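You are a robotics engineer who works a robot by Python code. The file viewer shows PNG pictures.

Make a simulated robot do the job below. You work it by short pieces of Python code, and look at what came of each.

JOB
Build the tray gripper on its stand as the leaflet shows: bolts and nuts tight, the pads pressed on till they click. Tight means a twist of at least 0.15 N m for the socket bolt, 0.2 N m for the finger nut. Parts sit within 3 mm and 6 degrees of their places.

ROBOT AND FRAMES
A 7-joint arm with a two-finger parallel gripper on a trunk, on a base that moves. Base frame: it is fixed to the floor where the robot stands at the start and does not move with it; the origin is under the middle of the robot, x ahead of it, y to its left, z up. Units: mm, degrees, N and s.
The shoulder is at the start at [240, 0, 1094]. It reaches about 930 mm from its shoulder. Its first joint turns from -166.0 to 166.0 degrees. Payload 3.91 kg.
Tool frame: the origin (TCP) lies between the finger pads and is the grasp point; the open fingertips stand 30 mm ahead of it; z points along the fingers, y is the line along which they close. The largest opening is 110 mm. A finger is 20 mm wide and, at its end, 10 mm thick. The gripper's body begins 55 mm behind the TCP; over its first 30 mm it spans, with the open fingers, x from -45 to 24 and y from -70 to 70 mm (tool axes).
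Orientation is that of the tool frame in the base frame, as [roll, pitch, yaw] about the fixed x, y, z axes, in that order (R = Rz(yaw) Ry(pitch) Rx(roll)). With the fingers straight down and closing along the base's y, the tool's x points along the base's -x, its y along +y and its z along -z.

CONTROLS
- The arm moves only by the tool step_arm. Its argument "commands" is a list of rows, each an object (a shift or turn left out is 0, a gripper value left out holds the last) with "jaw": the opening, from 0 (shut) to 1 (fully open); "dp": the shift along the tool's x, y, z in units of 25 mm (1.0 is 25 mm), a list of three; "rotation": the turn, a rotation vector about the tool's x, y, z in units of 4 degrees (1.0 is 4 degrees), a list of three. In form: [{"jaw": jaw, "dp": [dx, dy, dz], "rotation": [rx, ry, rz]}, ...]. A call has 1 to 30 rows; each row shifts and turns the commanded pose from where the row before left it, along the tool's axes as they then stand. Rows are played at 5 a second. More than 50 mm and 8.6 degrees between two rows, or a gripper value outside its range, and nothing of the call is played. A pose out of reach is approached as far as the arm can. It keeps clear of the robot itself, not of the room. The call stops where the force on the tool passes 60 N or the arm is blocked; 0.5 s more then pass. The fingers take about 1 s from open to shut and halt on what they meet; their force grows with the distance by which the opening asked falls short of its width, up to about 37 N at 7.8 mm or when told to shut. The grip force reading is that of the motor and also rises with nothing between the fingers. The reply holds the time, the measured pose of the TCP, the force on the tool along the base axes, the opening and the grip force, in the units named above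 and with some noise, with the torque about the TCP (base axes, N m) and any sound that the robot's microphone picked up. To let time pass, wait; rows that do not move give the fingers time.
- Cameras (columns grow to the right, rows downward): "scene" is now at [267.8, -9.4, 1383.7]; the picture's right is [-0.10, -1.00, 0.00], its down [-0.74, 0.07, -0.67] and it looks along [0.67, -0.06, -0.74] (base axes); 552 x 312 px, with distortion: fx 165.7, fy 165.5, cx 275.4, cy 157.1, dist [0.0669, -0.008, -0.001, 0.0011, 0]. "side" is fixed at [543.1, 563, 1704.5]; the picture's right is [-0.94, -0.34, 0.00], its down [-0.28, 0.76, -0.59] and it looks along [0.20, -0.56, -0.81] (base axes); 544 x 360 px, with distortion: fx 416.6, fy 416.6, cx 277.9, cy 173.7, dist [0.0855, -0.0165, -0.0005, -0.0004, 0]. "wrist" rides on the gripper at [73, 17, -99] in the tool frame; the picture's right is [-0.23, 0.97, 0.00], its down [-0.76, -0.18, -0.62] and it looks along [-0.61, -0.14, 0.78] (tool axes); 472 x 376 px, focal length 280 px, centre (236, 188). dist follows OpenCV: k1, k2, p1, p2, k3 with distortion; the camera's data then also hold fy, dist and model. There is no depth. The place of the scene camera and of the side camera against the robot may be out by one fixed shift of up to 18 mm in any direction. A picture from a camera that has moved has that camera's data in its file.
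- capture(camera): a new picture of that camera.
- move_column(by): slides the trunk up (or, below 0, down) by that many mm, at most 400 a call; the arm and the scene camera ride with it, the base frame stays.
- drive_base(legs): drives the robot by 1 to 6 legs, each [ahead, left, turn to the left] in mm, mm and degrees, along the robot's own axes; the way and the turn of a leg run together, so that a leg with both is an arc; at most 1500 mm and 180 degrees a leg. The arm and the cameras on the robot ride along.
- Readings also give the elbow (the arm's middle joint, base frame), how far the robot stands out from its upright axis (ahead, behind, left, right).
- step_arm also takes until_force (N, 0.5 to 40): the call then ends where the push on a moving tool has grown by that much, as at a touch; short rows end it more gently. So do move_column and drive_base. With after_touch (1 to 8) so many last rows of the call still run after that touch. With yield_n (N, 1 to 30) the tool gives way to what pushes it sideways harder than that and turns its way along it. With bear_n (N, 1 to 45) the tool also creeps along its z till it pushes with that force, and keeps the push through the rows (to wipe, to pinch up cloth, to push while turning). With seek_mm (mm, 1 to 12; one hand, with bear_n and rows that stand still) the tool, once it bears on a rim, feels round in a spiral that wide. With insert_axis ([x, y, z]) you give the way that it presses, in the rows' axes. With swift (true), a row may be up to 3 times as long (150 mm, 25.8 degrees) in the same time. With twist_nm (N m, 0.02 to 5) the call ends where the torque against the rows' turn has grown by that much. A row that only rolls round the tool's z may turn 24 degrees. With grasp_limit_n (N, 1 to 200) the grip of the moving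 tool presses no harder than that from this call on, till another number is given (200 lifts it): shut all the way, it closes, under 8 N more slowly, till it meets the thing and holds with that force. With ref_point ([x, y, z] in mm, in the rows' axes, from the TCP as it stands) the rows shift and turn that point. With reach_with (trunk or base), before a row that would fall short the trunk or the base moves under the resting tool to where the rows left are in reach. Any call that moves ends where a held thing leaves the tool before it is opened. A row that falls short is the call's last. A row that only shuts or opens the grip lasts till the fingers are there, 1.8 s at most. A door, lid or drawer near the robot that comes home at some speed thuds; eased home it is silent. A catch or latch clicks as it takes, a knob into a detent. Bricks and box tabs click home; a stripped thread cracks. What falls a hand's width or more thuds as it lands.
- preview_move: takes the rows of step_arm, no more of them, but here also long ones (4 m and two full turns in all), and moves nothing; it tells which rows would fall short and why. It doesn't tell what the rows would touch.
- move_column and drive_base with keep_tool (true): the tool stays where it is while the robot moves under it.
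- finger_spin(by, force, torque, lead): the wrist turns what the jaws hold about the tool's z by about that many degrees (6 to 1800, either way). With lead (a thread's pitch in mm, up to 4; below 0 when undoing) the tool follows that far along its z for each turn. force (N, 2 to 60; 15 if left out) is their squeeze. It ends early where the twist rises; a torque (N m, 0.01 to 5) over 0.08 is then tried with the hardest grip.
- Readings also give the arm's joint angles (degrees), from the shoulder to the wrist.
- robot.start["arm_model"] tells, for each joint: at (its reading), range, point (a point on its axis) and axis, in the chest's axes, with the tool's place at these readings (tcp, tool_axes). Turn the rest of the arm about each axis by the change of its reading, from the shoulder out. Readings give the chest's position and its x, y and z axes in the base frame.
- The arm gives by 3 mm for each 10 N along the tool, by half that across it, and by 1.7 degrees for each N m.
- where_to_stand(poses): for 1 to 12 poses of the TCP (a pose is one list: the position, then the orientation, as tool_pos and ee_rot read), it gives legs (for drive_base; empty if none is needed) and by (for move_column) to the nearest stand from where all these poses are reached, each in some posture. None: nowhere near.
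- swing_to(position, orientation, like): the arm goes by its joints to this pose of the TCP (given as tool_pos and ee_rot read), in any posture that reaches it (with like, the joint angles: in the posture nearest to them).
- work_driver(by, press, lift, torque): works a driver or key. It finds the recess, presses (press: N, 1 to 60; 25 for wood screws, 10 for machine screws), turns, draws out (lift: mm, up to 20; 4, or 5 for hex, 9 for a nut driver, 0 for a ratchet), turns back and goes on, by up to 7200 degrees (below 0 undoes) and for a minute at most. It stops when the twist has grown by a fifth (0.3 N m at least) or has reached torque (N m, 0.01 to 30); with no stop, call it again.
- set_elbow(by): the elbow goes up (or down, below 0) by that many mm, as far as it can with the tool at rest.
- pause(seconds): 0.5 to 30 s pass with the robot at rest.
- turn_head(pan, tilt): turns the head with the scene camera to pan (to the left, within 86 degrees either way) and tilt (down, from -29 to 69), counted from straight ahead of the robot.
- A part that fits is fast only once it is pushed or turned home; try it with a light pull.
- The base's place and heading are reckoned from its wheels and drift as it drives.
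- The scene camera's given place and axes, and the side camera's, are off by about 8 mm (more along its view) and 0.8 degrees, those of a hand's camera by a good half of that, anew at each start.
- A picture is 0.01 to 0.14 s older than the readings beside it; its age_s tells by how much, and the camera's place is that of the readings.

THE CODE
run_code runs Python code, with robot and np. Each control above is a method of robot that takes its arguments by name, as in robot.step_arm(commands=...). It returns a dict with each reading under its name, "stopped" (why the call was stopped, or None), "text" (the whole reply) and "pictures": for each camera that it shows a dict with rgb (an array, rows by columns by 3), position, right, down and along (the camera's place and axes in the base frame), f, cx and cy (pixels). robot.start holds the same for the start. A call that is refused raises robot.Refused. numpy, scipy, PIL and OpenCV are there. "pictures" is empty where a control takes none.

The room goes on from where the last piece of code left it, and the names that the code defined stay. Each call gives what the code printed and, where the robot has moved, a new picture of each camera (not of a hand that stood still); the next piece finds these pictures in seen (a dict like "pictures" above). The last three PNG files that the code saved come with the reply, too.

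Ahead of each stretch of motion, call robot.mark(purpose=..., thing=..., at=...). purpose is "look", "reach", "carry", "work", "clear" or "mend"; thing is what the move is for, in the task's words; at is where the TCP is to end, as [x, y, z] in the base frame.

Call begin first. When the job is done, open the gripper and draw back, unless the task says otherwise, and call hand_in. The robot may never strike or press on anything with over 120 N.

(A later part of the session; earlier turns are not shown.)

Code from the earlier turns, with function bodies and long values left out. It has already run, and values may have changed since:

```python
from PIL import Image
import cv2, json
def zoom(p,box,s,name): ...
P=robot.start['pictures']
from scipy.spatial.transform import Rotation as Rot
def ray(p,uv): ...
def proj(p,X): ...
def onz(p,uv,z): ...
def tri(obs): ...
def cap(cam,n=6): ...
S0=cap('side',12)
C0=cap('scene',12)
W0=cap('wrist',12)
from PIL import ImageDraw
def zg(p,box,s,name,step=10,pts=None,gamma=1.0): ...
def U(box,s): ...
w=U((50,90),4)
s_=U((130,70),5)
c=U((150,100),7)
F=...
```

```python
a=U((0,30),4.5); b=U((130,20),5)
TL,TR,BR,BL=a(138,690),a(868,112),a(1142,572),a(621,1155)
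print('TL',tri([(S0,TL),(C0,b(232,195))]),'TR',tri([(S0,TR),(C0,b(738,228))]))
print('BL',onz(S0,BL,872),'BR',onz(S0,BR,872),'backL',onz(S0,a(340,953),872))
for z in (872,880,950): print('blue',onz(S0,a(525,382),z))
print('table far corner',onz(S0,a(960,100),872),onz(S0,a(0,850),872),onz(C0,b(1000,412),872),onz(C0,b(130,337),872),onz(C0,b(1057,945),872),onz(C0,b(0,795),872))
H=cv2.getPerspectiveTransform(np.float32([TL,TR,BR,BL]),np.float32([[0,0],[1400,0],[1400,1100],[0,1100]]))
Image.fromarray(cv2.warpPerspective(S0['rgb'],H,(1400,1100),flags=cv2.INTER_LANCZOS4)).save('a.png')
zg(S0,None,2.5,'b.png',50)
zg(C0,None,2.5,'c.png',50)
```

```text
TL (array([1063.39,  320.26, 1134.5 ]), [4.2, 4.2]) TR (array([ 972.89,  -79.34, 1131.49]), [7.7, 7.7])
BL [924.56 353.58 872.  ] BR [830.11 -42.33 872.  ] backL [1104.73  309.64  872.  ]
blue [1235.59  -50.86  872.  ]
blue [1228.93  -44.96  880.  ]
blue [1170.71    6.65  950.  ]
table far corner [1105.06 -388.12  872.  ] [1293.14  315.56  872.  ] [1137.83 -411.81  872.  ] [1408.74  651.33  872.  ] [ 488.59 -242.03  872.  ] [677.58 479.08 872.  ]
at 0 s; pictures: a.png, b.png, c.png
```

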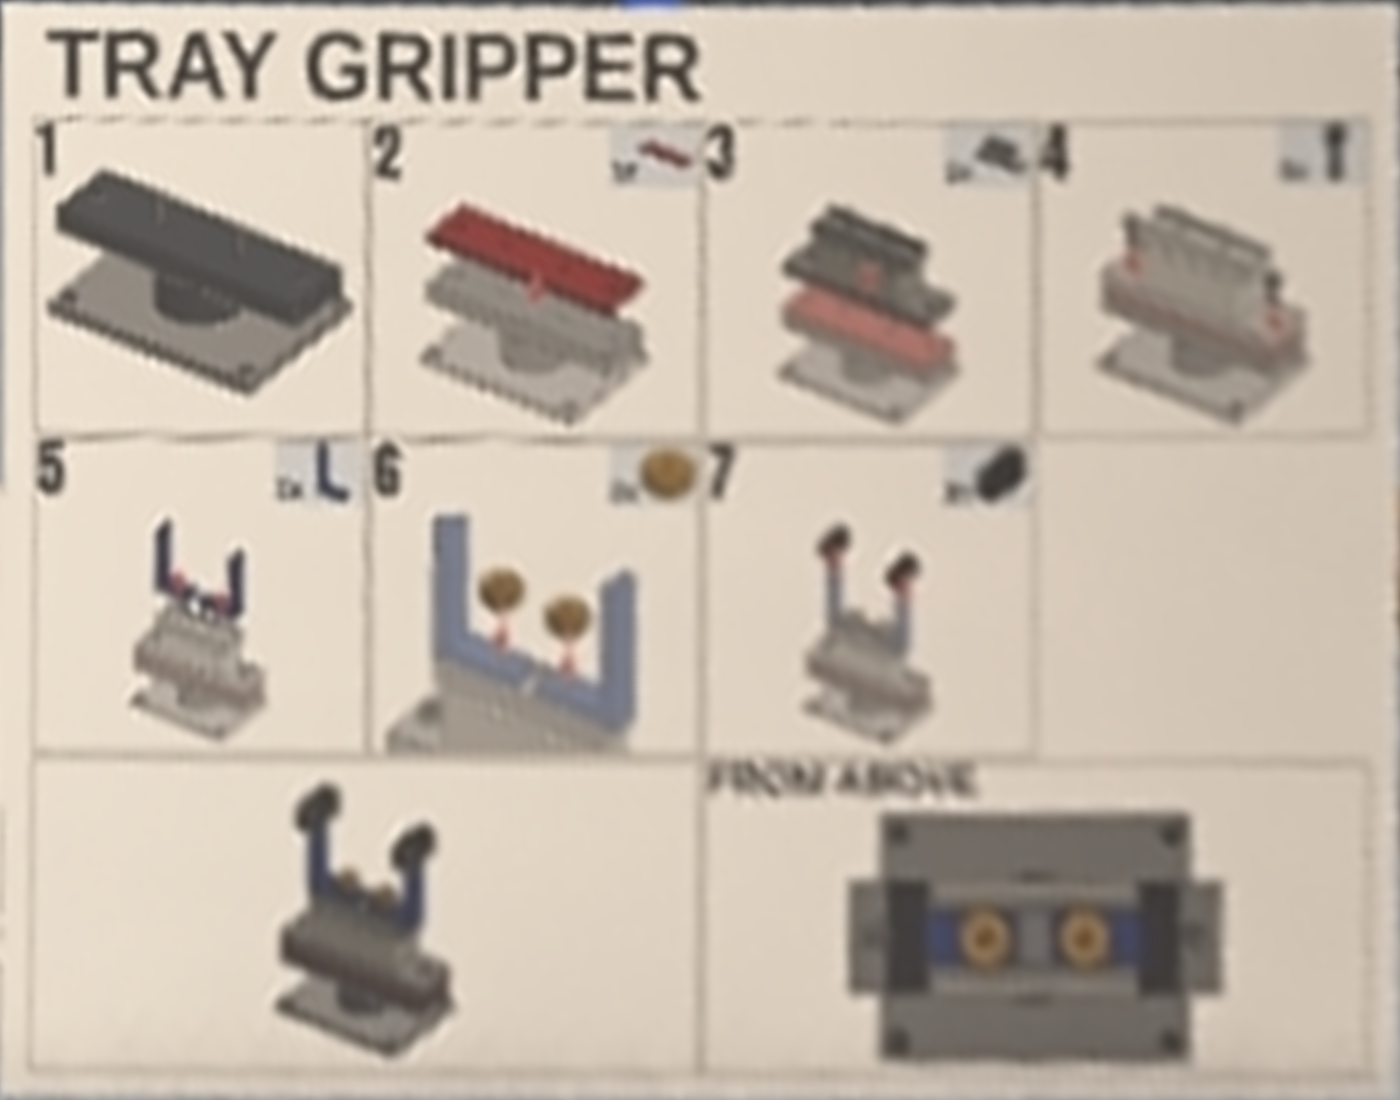

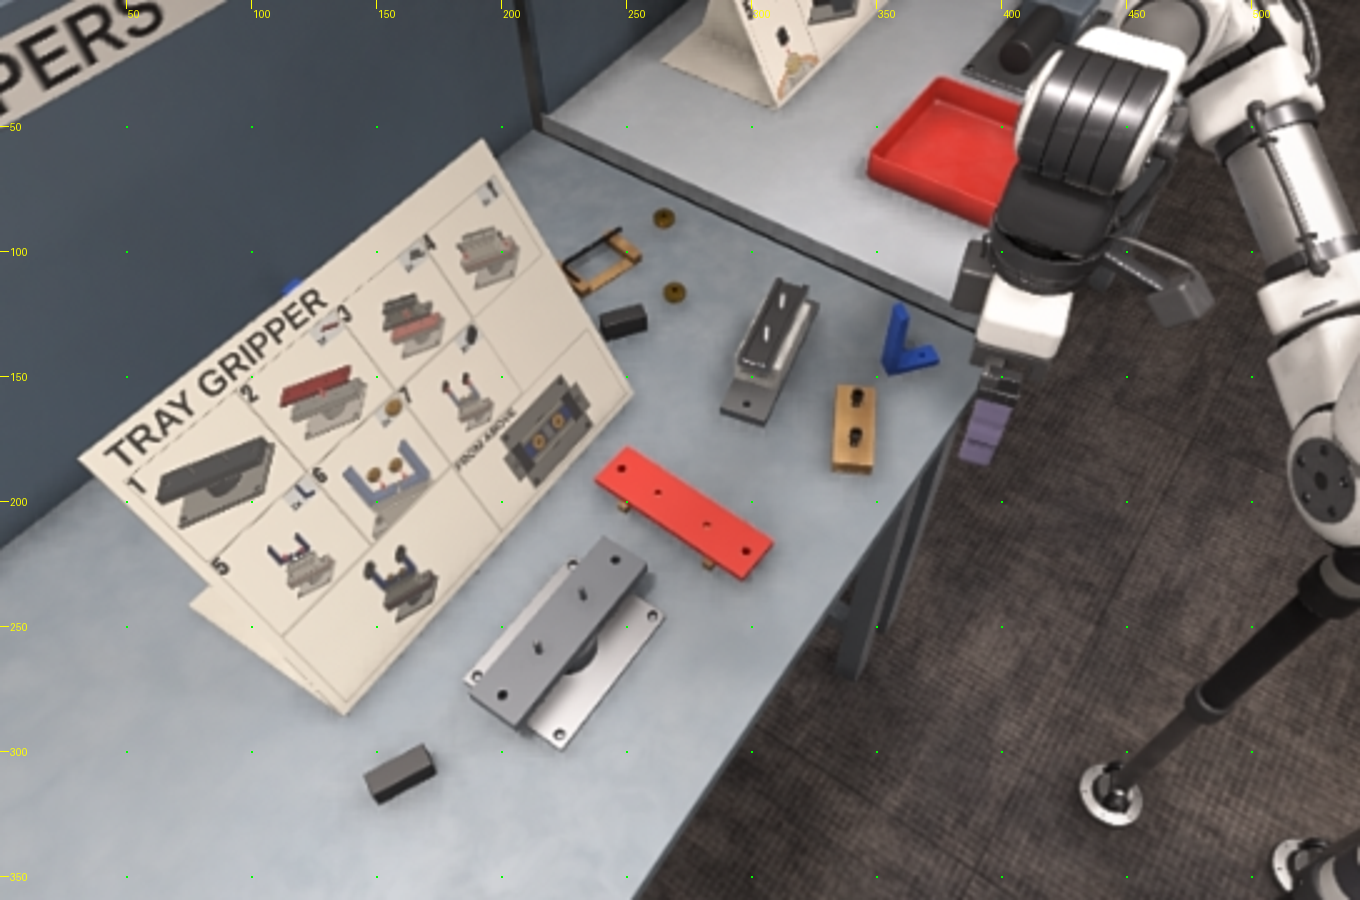

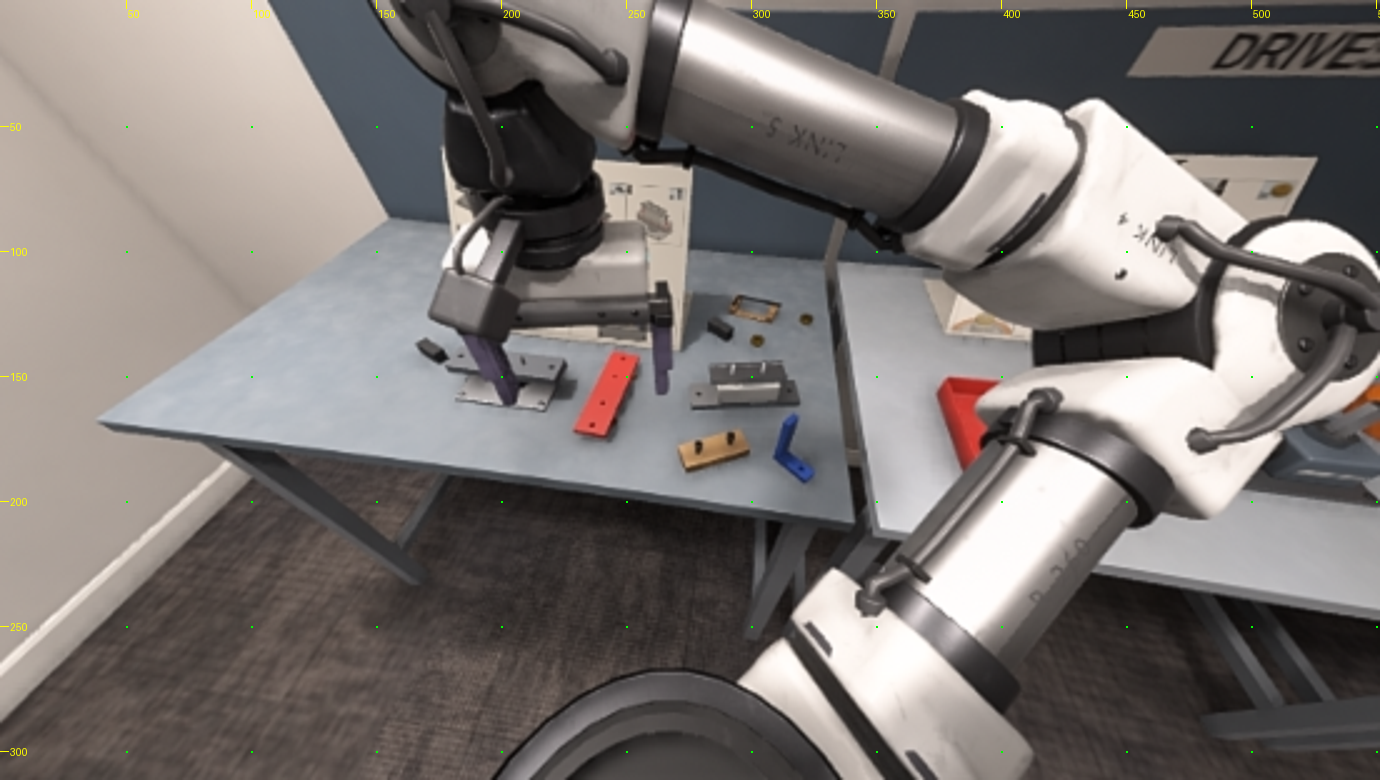

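```python
from scipy.spatial.transform import Slerp
R0=np.diag([-1.,1,-1])
def Rpsi(psi): return Rot.from_euler('z',psi,degrees=True).as_matrix()@R0
def Rof(r): return Rot.from_euler('xyz',r['ee_rot'],degrees=True).as_matrix()
def eul(R): return Rot.from_matrix(R).as_euler('xyz',degrees=True).tolist()
def psiof(R): 
    M=R@R0.T; return np.degrees(np.arctan2(M[1,0],M[0,0]))
ST={'r':robot.start,'p':np.array(robot.start['tool_pos'],float),'R':Rof(robot.start),'jaw':1.0}
def show(r):
    print('t',r['t'],'pos',r['tool_pos'],'rot',r['ee_rot'],'psi %.1f'%psiof(Rof(r)),'F',r['contact_force'],'T',r['ft_torque'],'w',r['width'],'g',r['grip_force'],'stopped',r['stopped'])
    print('  j',r['joint angles'],'elbow',r['elbow'],'chest',r['chest position'])
    known=('t:','tool_pos','ee_rot','contact_force:','ft_torque','width','grip_force','joint angles','elbow','trunk travel','robot x','stands out','chest','head pan')
    for l in r['text'].split('\n'):
        if not l.startswith(known): print('  >',l)
def sync(r):
    ST['r']=r;ST['p']=np.array(r['tool_pos'],float);ST['R']=Rof(r)
def rows_from(poses,p0=None,Ra=None):
    p=ST['p'] if p0 is None else p0;R=ST['R'] if Ra is None else Ra;rows=[]
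    for q,Q,j in poses:
        row={'dp':(R.T@(np.array(q)-p)/25).tolist(),'rotation':(np.degrees(Rot.from_matrix(R.T@Q).as_rotvec())/4).tolist()}
        if j is not None: row['jaw']=float(j)
        rows.append(row);p=np.array(q,float);R=Q
    return rows
def path(wps,v=38,wr=8.0,blend=30,jaw=None,acc=3.0):
    # wps: list of (pos,R); corners rounded; returns poses
    Ps=[ST['p']]+[np.array(w[0],float) for w in wps];Rs=[ST['R']]+[w[1] for w in wps]
    d=[max(np.linalg.norm(Ps[i+1]-Ps[i])/v,np.degrees(Rot.from_matrix(Rs[i].T@Rs[i+1]).magnitude())/wr,1e-3) for i in range(len(wps))]
    T=np.r_[0,np.cumsum(d)];sl=Slerp(T,Rot.from_matrix(Rs));Pa=np.array(Ps)
    def at(t):
        h=min(blend/v,t,T[-1]-t);ts=np.clip(np.linspace(t-h,t+h,21),0,T[-1])
        return np.array([np.interp(ts,T,Pa[:,k]).mean() for k in range(3)]),sl(ts).mean().as_matrix()
    n=1
    while True:
        sp=np.minimum(1,np.minimum(np.arange(1,n+1),np.arange(n,0,-1))/acc)
        if sp.sum()>=T[-1]: break
        n+=1
    ts=np.cumsum(sp)/sp.sum()*T[-1];ts[-1]=T[-1]
    return [(*at(t),jaw) for t in ts]
def play(poses,quiet=False,**kw):
    r=None
    for i in range(0,len(poses),30):
        ch=poses[i:i+30]
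        r=robot.step_arm(commands=rows_from(ch),**kw)
        ST['cmd']=ch[-1];sync(r)
        if r['stopped']: break
    if not quiet:
        show(r);print('  err',np.array(r['tool_pos'])-poses[-1][0],np.degrees(Rot.from_matrix(Rof(r)@poses[-1][1].T).as_rotvec()))
    return r
def prev(wps):
    print(robot.preview_move(commands=rows_from([(w[0],w[1],None) for w in wps]))['text'])
tgt=[733,74,975]
prev([(tgt,Rpsi(-17.7)),([735,73,903],Rpsi(-17.7)),([780,232,990],Rpsi(-103))])
robot.mark(purpose='reach',thing='red plate',at=tgt)
r=play(path([(tgt,Rpsi(-17.7))],jaw=0.68))
W1=cap('wrist');S1=cap('side');C1=cap('scene')
print({k:v for k,v in W1.items() if k!='rgb'})
zg(W1,None,3,'a.png',20)
```

```text
every row is in reach
t 2.5 pos [735.3, 73.5, 974.5] rot [-179.7, 0.1, 162.5] psi -17.5 F [-0.5, 0.1, 0.6] T [0.03, 0.02, 0.01] w 74.9 g 0.0 stopped None
  j [43.3, 98.9, -84.7, 102.0, -80.3, 93.4, -103.1] elbow [522.0, -219.3, 1152.8] chest [139.7, 0.7, 1093.3]
  > joints allow a turn about the tool's z of: [280.0, -70.0]
  err [ 2.3 -0.5 -0.5] [-0.32 -0.    0.2 ]
{'position': array([ 670.1,  111. , 1073.7]), 'right': array([ 0.51,  0.86, -0.  ]), 'down': array([ 0.67, -0.4 ,  0.62]), 'along': array([ 0.54, -0.32, -0.78]), 'f': 280.1, 'cx': 236.0, 'cy': 188.0, 'age_s': 0.028}
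at 2 s; pictures: scene, wrist, side, a.png
```

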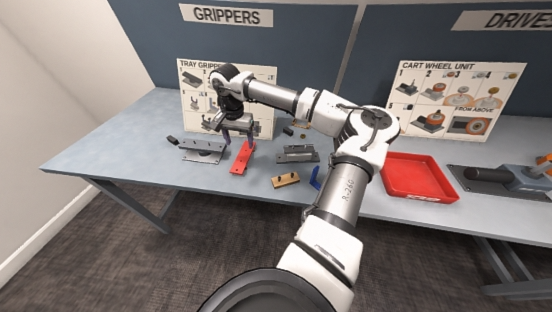

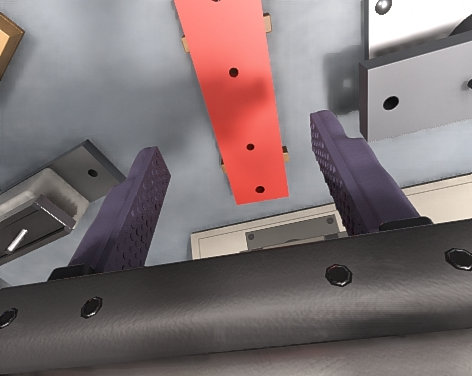

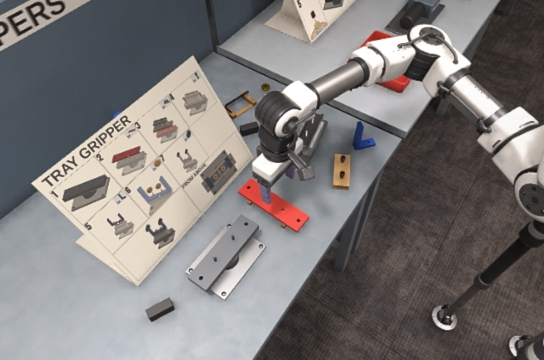

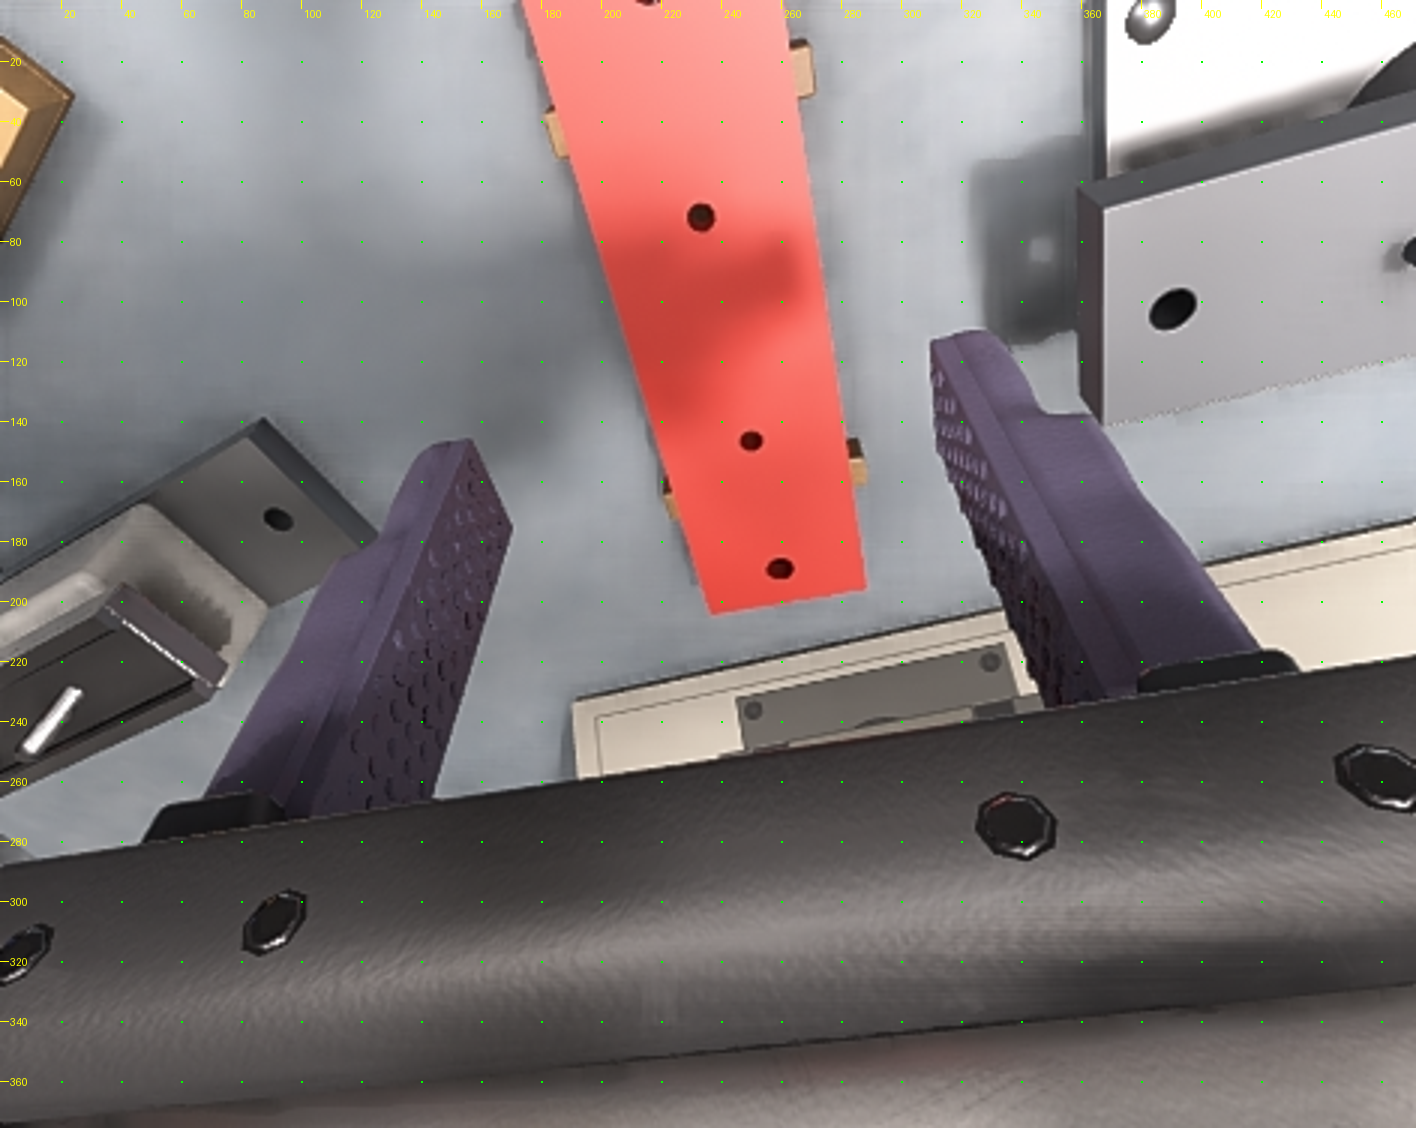

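```python
np.set_printoptions(precision=3,suppress=True)
rr=robot.capture(camera='wrist');print(rr.keys()); print({k:v for k,v in rr['pictures']['wrist'].items() if k!='rgb'})
rr=robot.capture(camera='wrist');print({k:v for k,v in rr['pictures']['wrist'].items() if k!='rgb'})
for rd,p in ((robot.start,robot.start['pictures']['wrist']),(r,W1)):
    R=Rof(rd);print(R.T@(p['position']-rd['tool_pos']),R.T@p['right'],R.T@p['down'],R.T@p['along'])
print(r['pictures'].keys())
def tips(rd,p):
    R=Rof(rd);w=rd['width']/2
    return proj(p,[np.array(rd['tool_pos'])+R@np.array([x,y,z]) for y in(-w,w) for x in (10,-10) for z in (30,0)])
zg(W1,(110,90,380,220),5,'a.png',10,tips(r,W1))
zg(W0,(90,90,400,220),4.5,'b.png',10,tips(robot.start,W0))
zg(C1,(160,50,340,200),7,'c.png',10)
```

```text
dict_keys(['stopped', 'text', 'taken', 'pictures'])
{'position': array([ 670.1,  111. , 1073.7]), 'right': array([ 0.51 ,  0.86 , -0.003]), 'down': array([ 0.674, -0.397,  0.624]), 'along': array([ 0.535, -0.32 , -0.782]), 'f': 280.1, 'cx': 236.0, 'cy': 188.0, 'age_s': 0.028}
{'position': array([ 670.1,  111. , 1073.7]), 'right': array([ 0.51 ,  0.86 , -0.003]), 'down': array([ 0.674, -0.397,  0.624]), 'along': array([ 0.535, -0.32 , -0.782]), 'f': 280.1, 'cx': 236.0, 'cy': 188.0, 'age_s': 0.028}
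[ 72.227  16.6   -99.426] [-0.225  0.974 -0.   ] [-0.762 -0.176 -0.623] [-0.607 -0.14   0.783]
[ 73.286  15.638 -99.411] [-0.227  0.974 -0.001] [-0.763 -0.179 -0.621] [-0.605 -0.14   0.784]
dict_keys([])
at 2 s; pictures: a.png, b.png, c.png
```

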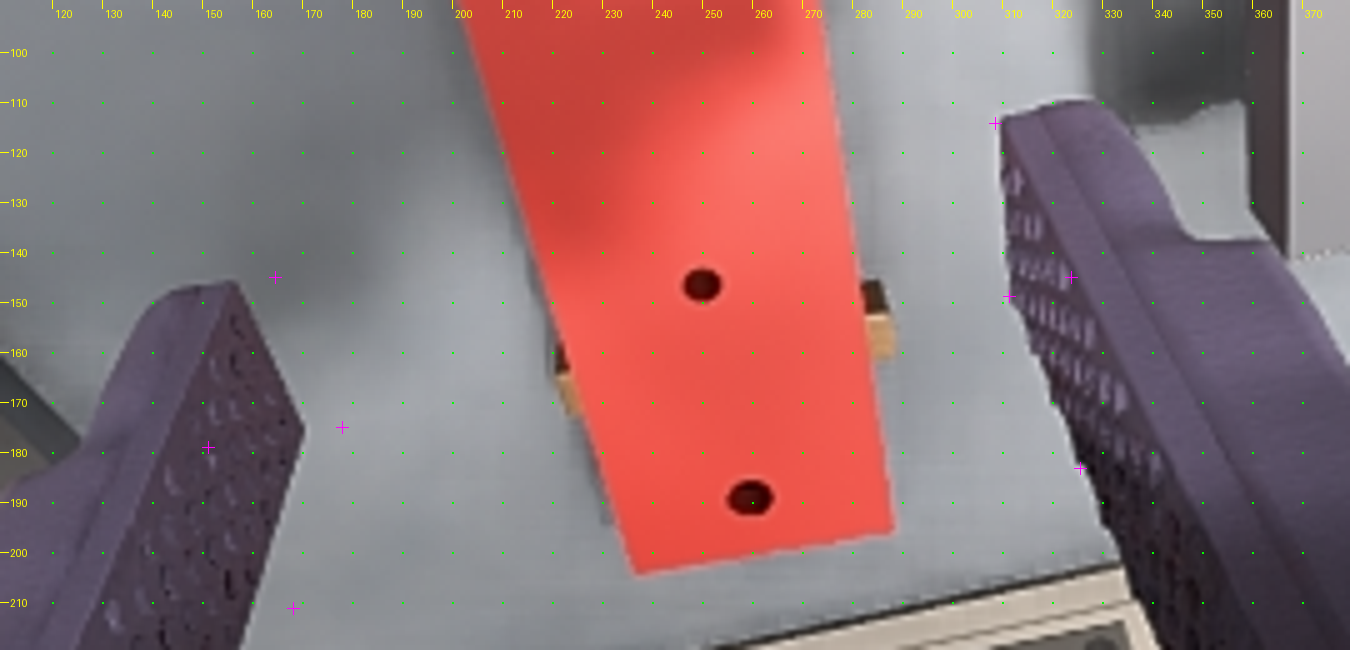

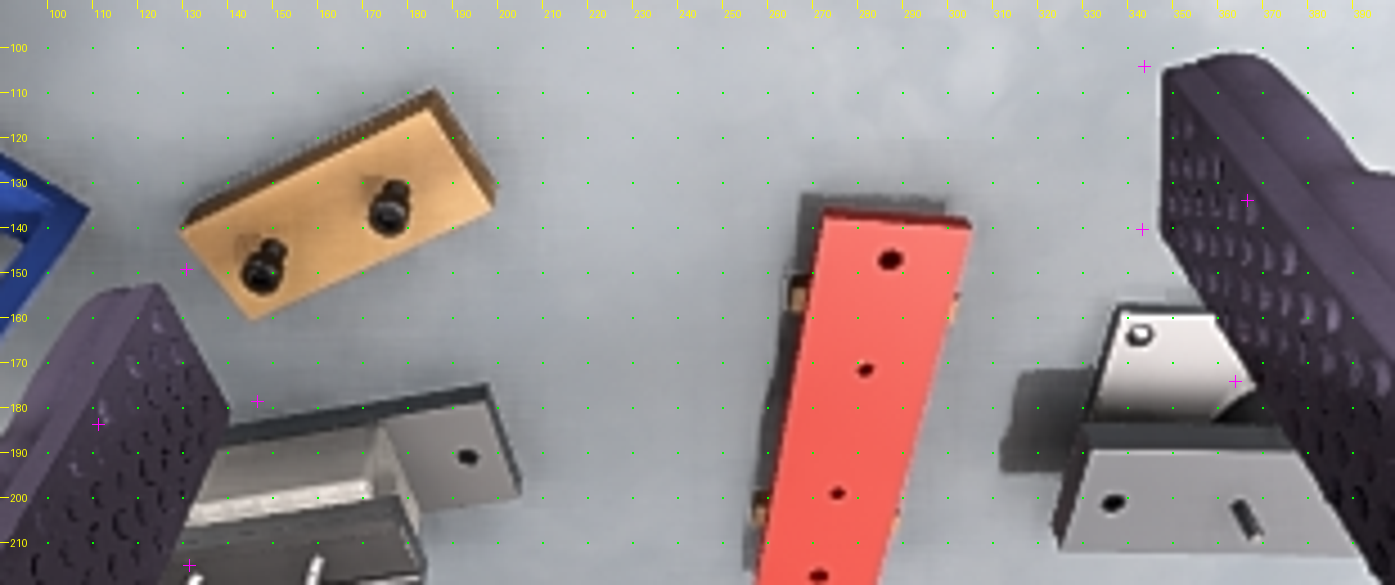

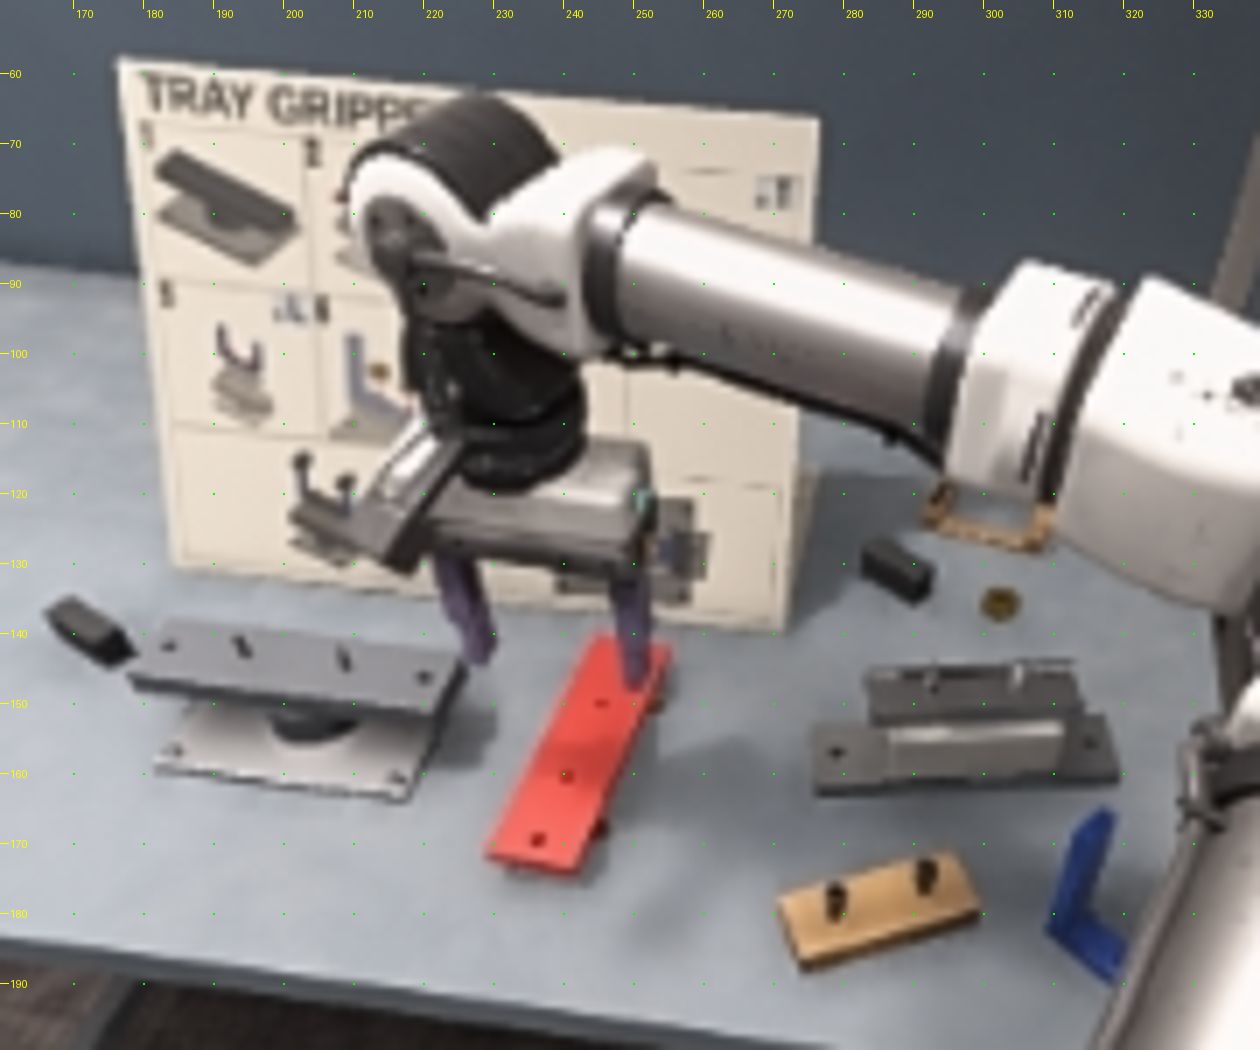

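```python
from scipy.optimize import least_squares
a13=np.radians(13.0); t_=np.arcsin(0.6228)
MR=np.array([[-np.sin(a13),np.cos(a13),0],[-np.cos(t_)*np.cos(a13),-np.cos(t_)*np.sin(a13),-np.sin(t_)],[-np.sin(t_)*np.cos(a13),-np.sin(t_)*np.sin(a13),np.cos(t_)]]).T
MP=np.array([72.7,16.7,-99.3])
def camR(p): return Rot.from_matrix(np.stack([p['right'],p['down'],p['along']],1)).as_matrix()
def kind(p): return {280.1:'wrist',416.6:'side',165.7:'scene'}[p['f']]
def toolpose(p):
    p=p.get('raw',p);R=camR(p)@MR.T;return p['position']-R@MP,R
CAL={'wrist':np.zeros(6),'side':np.zeros(6),'scene':np.zeros(6)}
def cor(p,cal=None):
    p=p.get('raw',p);e=(cal or CAL)[kind(p)];R=camR(p);q=dict(p);q['raw']=p
    q['position']=p['position']+R@e[:3];R2=R@Rot.from_rotvec(np.radians(e[3:])).as_matrix()
    q['right'],q['down'],q['along']=R2.T;return q
def blob(p,uv,rad,ch=None,dark=True):
    a=p['rgb'].astype(float);g=a.mean(2) if ch is None else a[...,ch]
    u,v=uv
    for it in range(3):
        Y,X=np.mgrid[0:g.shape[0],0:g.shape[1]];d=np.hypot(X-u,Y-v);m=d<=rad
        bg=np.median(g[(d>rad-1)&(d<=rad+1)]);x=(bg-g) if dark else (g-bg)
        mx=x[m].max();wt=np.clip((x/mx-0.2)/0.4,0,1)*m
        u,v=(wt*X).sum()/wt.sum(),(wt*Y).sum()/wt.sum()
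    return (u,v)
w1=U((0,0),3);c1=U((160,50),7)
F['red_p1'].append((W1,w1(701,217)));F['red_p2'].append((W1,w1(751,441)));F['red_h2'].append((W1,w1(780,568)))
F['stand_hR'].append((W1,w1(1173,309)));F['body_h'].append((W1,w1(278,519)));F['stud1top'].append((W1,w1(30,750)))
F['leaf_BR'].append((W1,w1(572,703)))
F['red_c1']=[(W0,w(831,530)),(S0,s_(605,542)),(W1,w1(711,615))]
F['red_c2']=[(W0,w(936,535)),(S0,s_(539,607)),(W1,w1(867,588))]
F['stand_c1']=[(W0,w(1128,398)),(S0,s_(645,777)),(W1,w1(1104,209))]
F['stand_c2']=[(W0,w(1104,489)),(S0,s_(556,720)),(W1,w1(1104,426))]
F['stand_pinL_base']=[(S0,s_(428,952)),(C1,c1(245,652))]
for k in ['red_h1','red_p1','red_p2','red_h2','stand_hR','stand_hL','body_h']:
    F[k]=[(p,blob(p,uv,{'wrist':11 if p is W1 else 5,'side':4,'scene':2.5}[kind(p)],0)) for p,uv in F[k]]
a=U((110,90),5);b=U((90,90),4.5)
TIP=[(74.9,(10,-1),a(236,281)),(74.9,(-10,-1),a(306,430)),(74.9,(10,1),a(1001,117)),(74.9,(-10,1),a(1009,297)),
     (110.1,(10,-1),b(158,283)),(110.1,(-10,-1),b(232,417)),(110.1,(10,1),b(1162,69)),(110.1,(-10,1),b(1162,237))]
SIG={k:1.5 for k in ['pad1','pad2','keybend','keyend','fing_top','bolt1','bolt2','nut1','nut2','stud1top','stud2top','stand_footR','leaf_BR']}
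NOM={'position':MP,'right':MR[:,0],'down':MR[:,1],'along':MR[:,2],'f':280.1,'cx':236.,'cy':188.}
def BA(verbose=True):
    global CAL,PT
    ks=list(F);x0=np.r_[CAL['wrist'],CAL['side'],CAL['scene'],np.concatenate([tri([(cor(p),uv) for p,uv in F[k]])[0] for k in ks])]
    def res(x):
        cal={'wrist':x[:6],'side':x[6:12],'scene':x[12:18]};out=[x[:3]/3,x[3:6]/.4,x[6:9]/12,x[9:12]/.7,x[12:15]/12,x[15:18]/.7];cc={}
        for i,k in enumerate(ks):
            X=x[18+3*i:21+3*i]
            for p,uv in F[k]:
                if id(p) not in cc: cc[id(p)]=cor(p,cal)
                out.append((proj(cc[id(p)],X)[0]-uv)/SIG.get(k,0.35))
        n=cor(NOM,cal)
        for wd,(xx,sy),uv in TIP: out.append((proj(n,[xx,sy*wd/2,30])[0]-uv)/0.7)
        return np.concatenate(out)
    s=least_squares(res,x0,loss='soft_l1');x=s.x
    CAL={'wrist':x[:6],'side':x[6:12],'scene':x[12:18]};PT={k:x[18+3*i:21+3*i] for i,k in enumerate(ks)}
    print(CAL,s.cost,np.sqrt(np.diag(np.linalg.inv(s.jac.T@s.jac)))[:6])
    if verbose:
        for k in ks: print(k,PT[k].round(1),[round(float(np.linalg.norm(proj(cor(p),PT[k])[0]-uv)),1) for p,uv in F[k]])
        print([(proj(cor(NOM),[xx,sy*wd/2,30])[0]-uv).round(1) for wd,(xx,sy),uv in TIP])
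BA()
```

```text
{'wrist': array([ 0.922, -1.933,  7.188, -0.077, -0.054,  0.1  ]), 'side': array([-12.161,   0.163,  -2.024,   0.264,  -0.002,  -0.001]), 'scene': array([ 2.409,  1.428, 14.934, -0.299,  0.445, -0.192])} 23.511221103398174 [0.304 0.255 0.428 0.08  0.082 0.165]
red_h1 [677.7  92.9 868.6] [0.1, 0.1, 0.1]
red_p1 [721.1  78.8 869.3] [0.1, 0.1, 0.1, 0.0]
red_p2 [777.3  60.7 869.7] [0.0, 0.1, 0.1, 0.0]
red_h2 [821.2  46.5 868.9] [0.3, 0.1, 3.7, 0.2]
stand_hR [779.5 157.8 897.9] [0.2, 0.0, 0.1, 0.1]
stand_hL [816.2 304.7 900. ] [0.0, 0.1]
stand_pinR_base [790.8 202.3 898.3] [0.1, 0.2, 0.2]
stand_footR [737.  178.7 857.8] [0.3, 0.2, 0.5]
body_h [733.  -77.2 861.1] [0.2, 0.1, 0.1, 0.1]
stud1top [ 731.1 -127.5  928.5] [0.5, 0.2, 0.5, 0.3]
stud2top [ 729.9 -176.3  927.9] [0.1, 0.3, 0.3]
fing_h [ 579.  -206.5  859. ] [0.0, 0.0, 0.0]
fing_top [ 609.4 -185.8  936.5] [0.1, 0.4, 0.4]
bolt1 [616.7 -62.3 883.2] [0.0, 0.3, 0.3]
bolt2 [ 627.3 -111.1  883.6] [0.1, 0.1, 0.3]
nut1 [ 860.  -202.8  863.5] [0.2, 0.1, 0.5]
nut2 [ 914.4 -311.7  863.7] [0.2, 0.3]
pad1 [ 894.4 -136.2  874.1] [0.2, 0.3]
pad2 [874.4 378.6 874. ] [0.1, 0.3]
keybend [ 987.2 -189.3  870.8] [0.3, 0.5]
keyend [ 951.9 -269.2  868.1] [0.1, 0.2]
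leaf_BR [851.  -56.8 852.2] [0.4, 0.8, 0.1, 0.1]
red_c1 [826.4  18.9 868.9] [0.2, 0.2, 0.0]
red_c2 [841.3  66.1 868.9] [0.3, 0.1, 0.2]
stand_c1 [752.6 150.9 896.8] [0.5, 0.5, 0.2]
stand_c2 [799.4 138.4 898.4] [0.4, 0.2, 0.1]
stand_pinL_base [804.6 260.8 902.1] [0.1, 0.1]
[array([ 0.1, -0.6]), array([0.8, 1.1]), array([-1.1, -0.2]), array([0.1, 0.5]), array([-0.2, -0.4]), array([0.4, 0.3]), array([ 0.3, -0.5]), array([-0.4,  0.2])]
at 2 s; pictures: none, as the robot has not moved
```

```python
np.set_printoptions(precision=2,suppress=True)
LOG=[]
def sync(r):
    p=robot.capture(camera='wrist')['pictures']['wrist']
    ST['r']=r;ST['p'],ST['R']=toolpose(p)
    LOG.append(np.r_[ST['R'].T@(np.array(r['tool_pos'])-ST['p']),np.degrees(Rot.from_matrix(ST['R'].T@Rof(r)).as_rotvec())])
def play(poses,quiet=False,**kw):
    r=None
    for i in range(0,len(poses),30):
        ch=poses[i:i+30]
        r=robot.step_arm(commands=rows_from(ch),**kw)
        ST['cmd']=ch[-1];sync(r)
        if r['stopped']: break
    if not quiet:
        show(r);print('  campose',ST['p'],'err',ST['p']-poses[-1][0],np.degrees(Rot.from_matrix(ST['R']@poses[-1][1].T).as_rotvec()))
    return r
print(toolpose(W0)[0],eul(toolpose(W0)[1]),toolpose(W1)[0],eul(toolpose(W1)[1]))
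sync(r)
tgt=[749.3,69.7,893]
robot.mark(purpose='reach',thing='red plate',at=tgt)
r=play(path([([749.3,69.7,920],Rpsi(-17.9)),(tgt,Rpsi(-17.9))],v=20,blend=15,jaw=0.58))
W2=cap('wrist');S2=cap('side');C2=cap('scene')
zg(W2,None,3,'a.png',20,proj(cor(W2),[PT[k] for k in ['red_p1','red_p2','red_h2','red_c1','red_c2','stand_hR','stand_c2','body_h']]))
def tipsw(p,w,z=30): 
    q,R=toolpose(p);return [q+R@np.array([x,y,z]) for y in(-w/2,w/2) for x in (10,-10)]
zg(S2,(220,140,340,250),9,'b.png',10,proj(cor(S2),tipsw(W2,r['width'])))
zg(C2,(200,110,290,190),10,'c.png',10,proj(cor(C2),tipsw(W2,r['width'])))
```

```text
[ 516.16   48.74 1149.61] [179.98150986303975, 0.09268153247638886, -179.9955510308451] [734.24  72.71 974.48] [-179.7970953496702, 0.01404307978776999, 162.3589729419278]
t 4.3 pos [748.5, 69.6, 892.1] rot [179.6, 0.0, 162.0] psi -18.0 F [-0.1, -0.2, 0.4] T [0.0, 0.02, 0.03] w 64.2 g 0.0 stopped None
  j [42.8, 92.9, -92.0, 100.9, -87.3, 87.3, -104.0] elbow [526.9, -217.7, 1110.3] chest [139.8, 0.6, 1093.3]
  > joints allow a turn about the tool's z of: [280.0, -60.0]
  campose [749.15  70.17 891.7 ] err [-0.15  0.47 -1.3 ] [ 0.3   0.01 -0.28]
at 4 s; pictures: scene, wrist, side, a.png, b.png, c.png
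```

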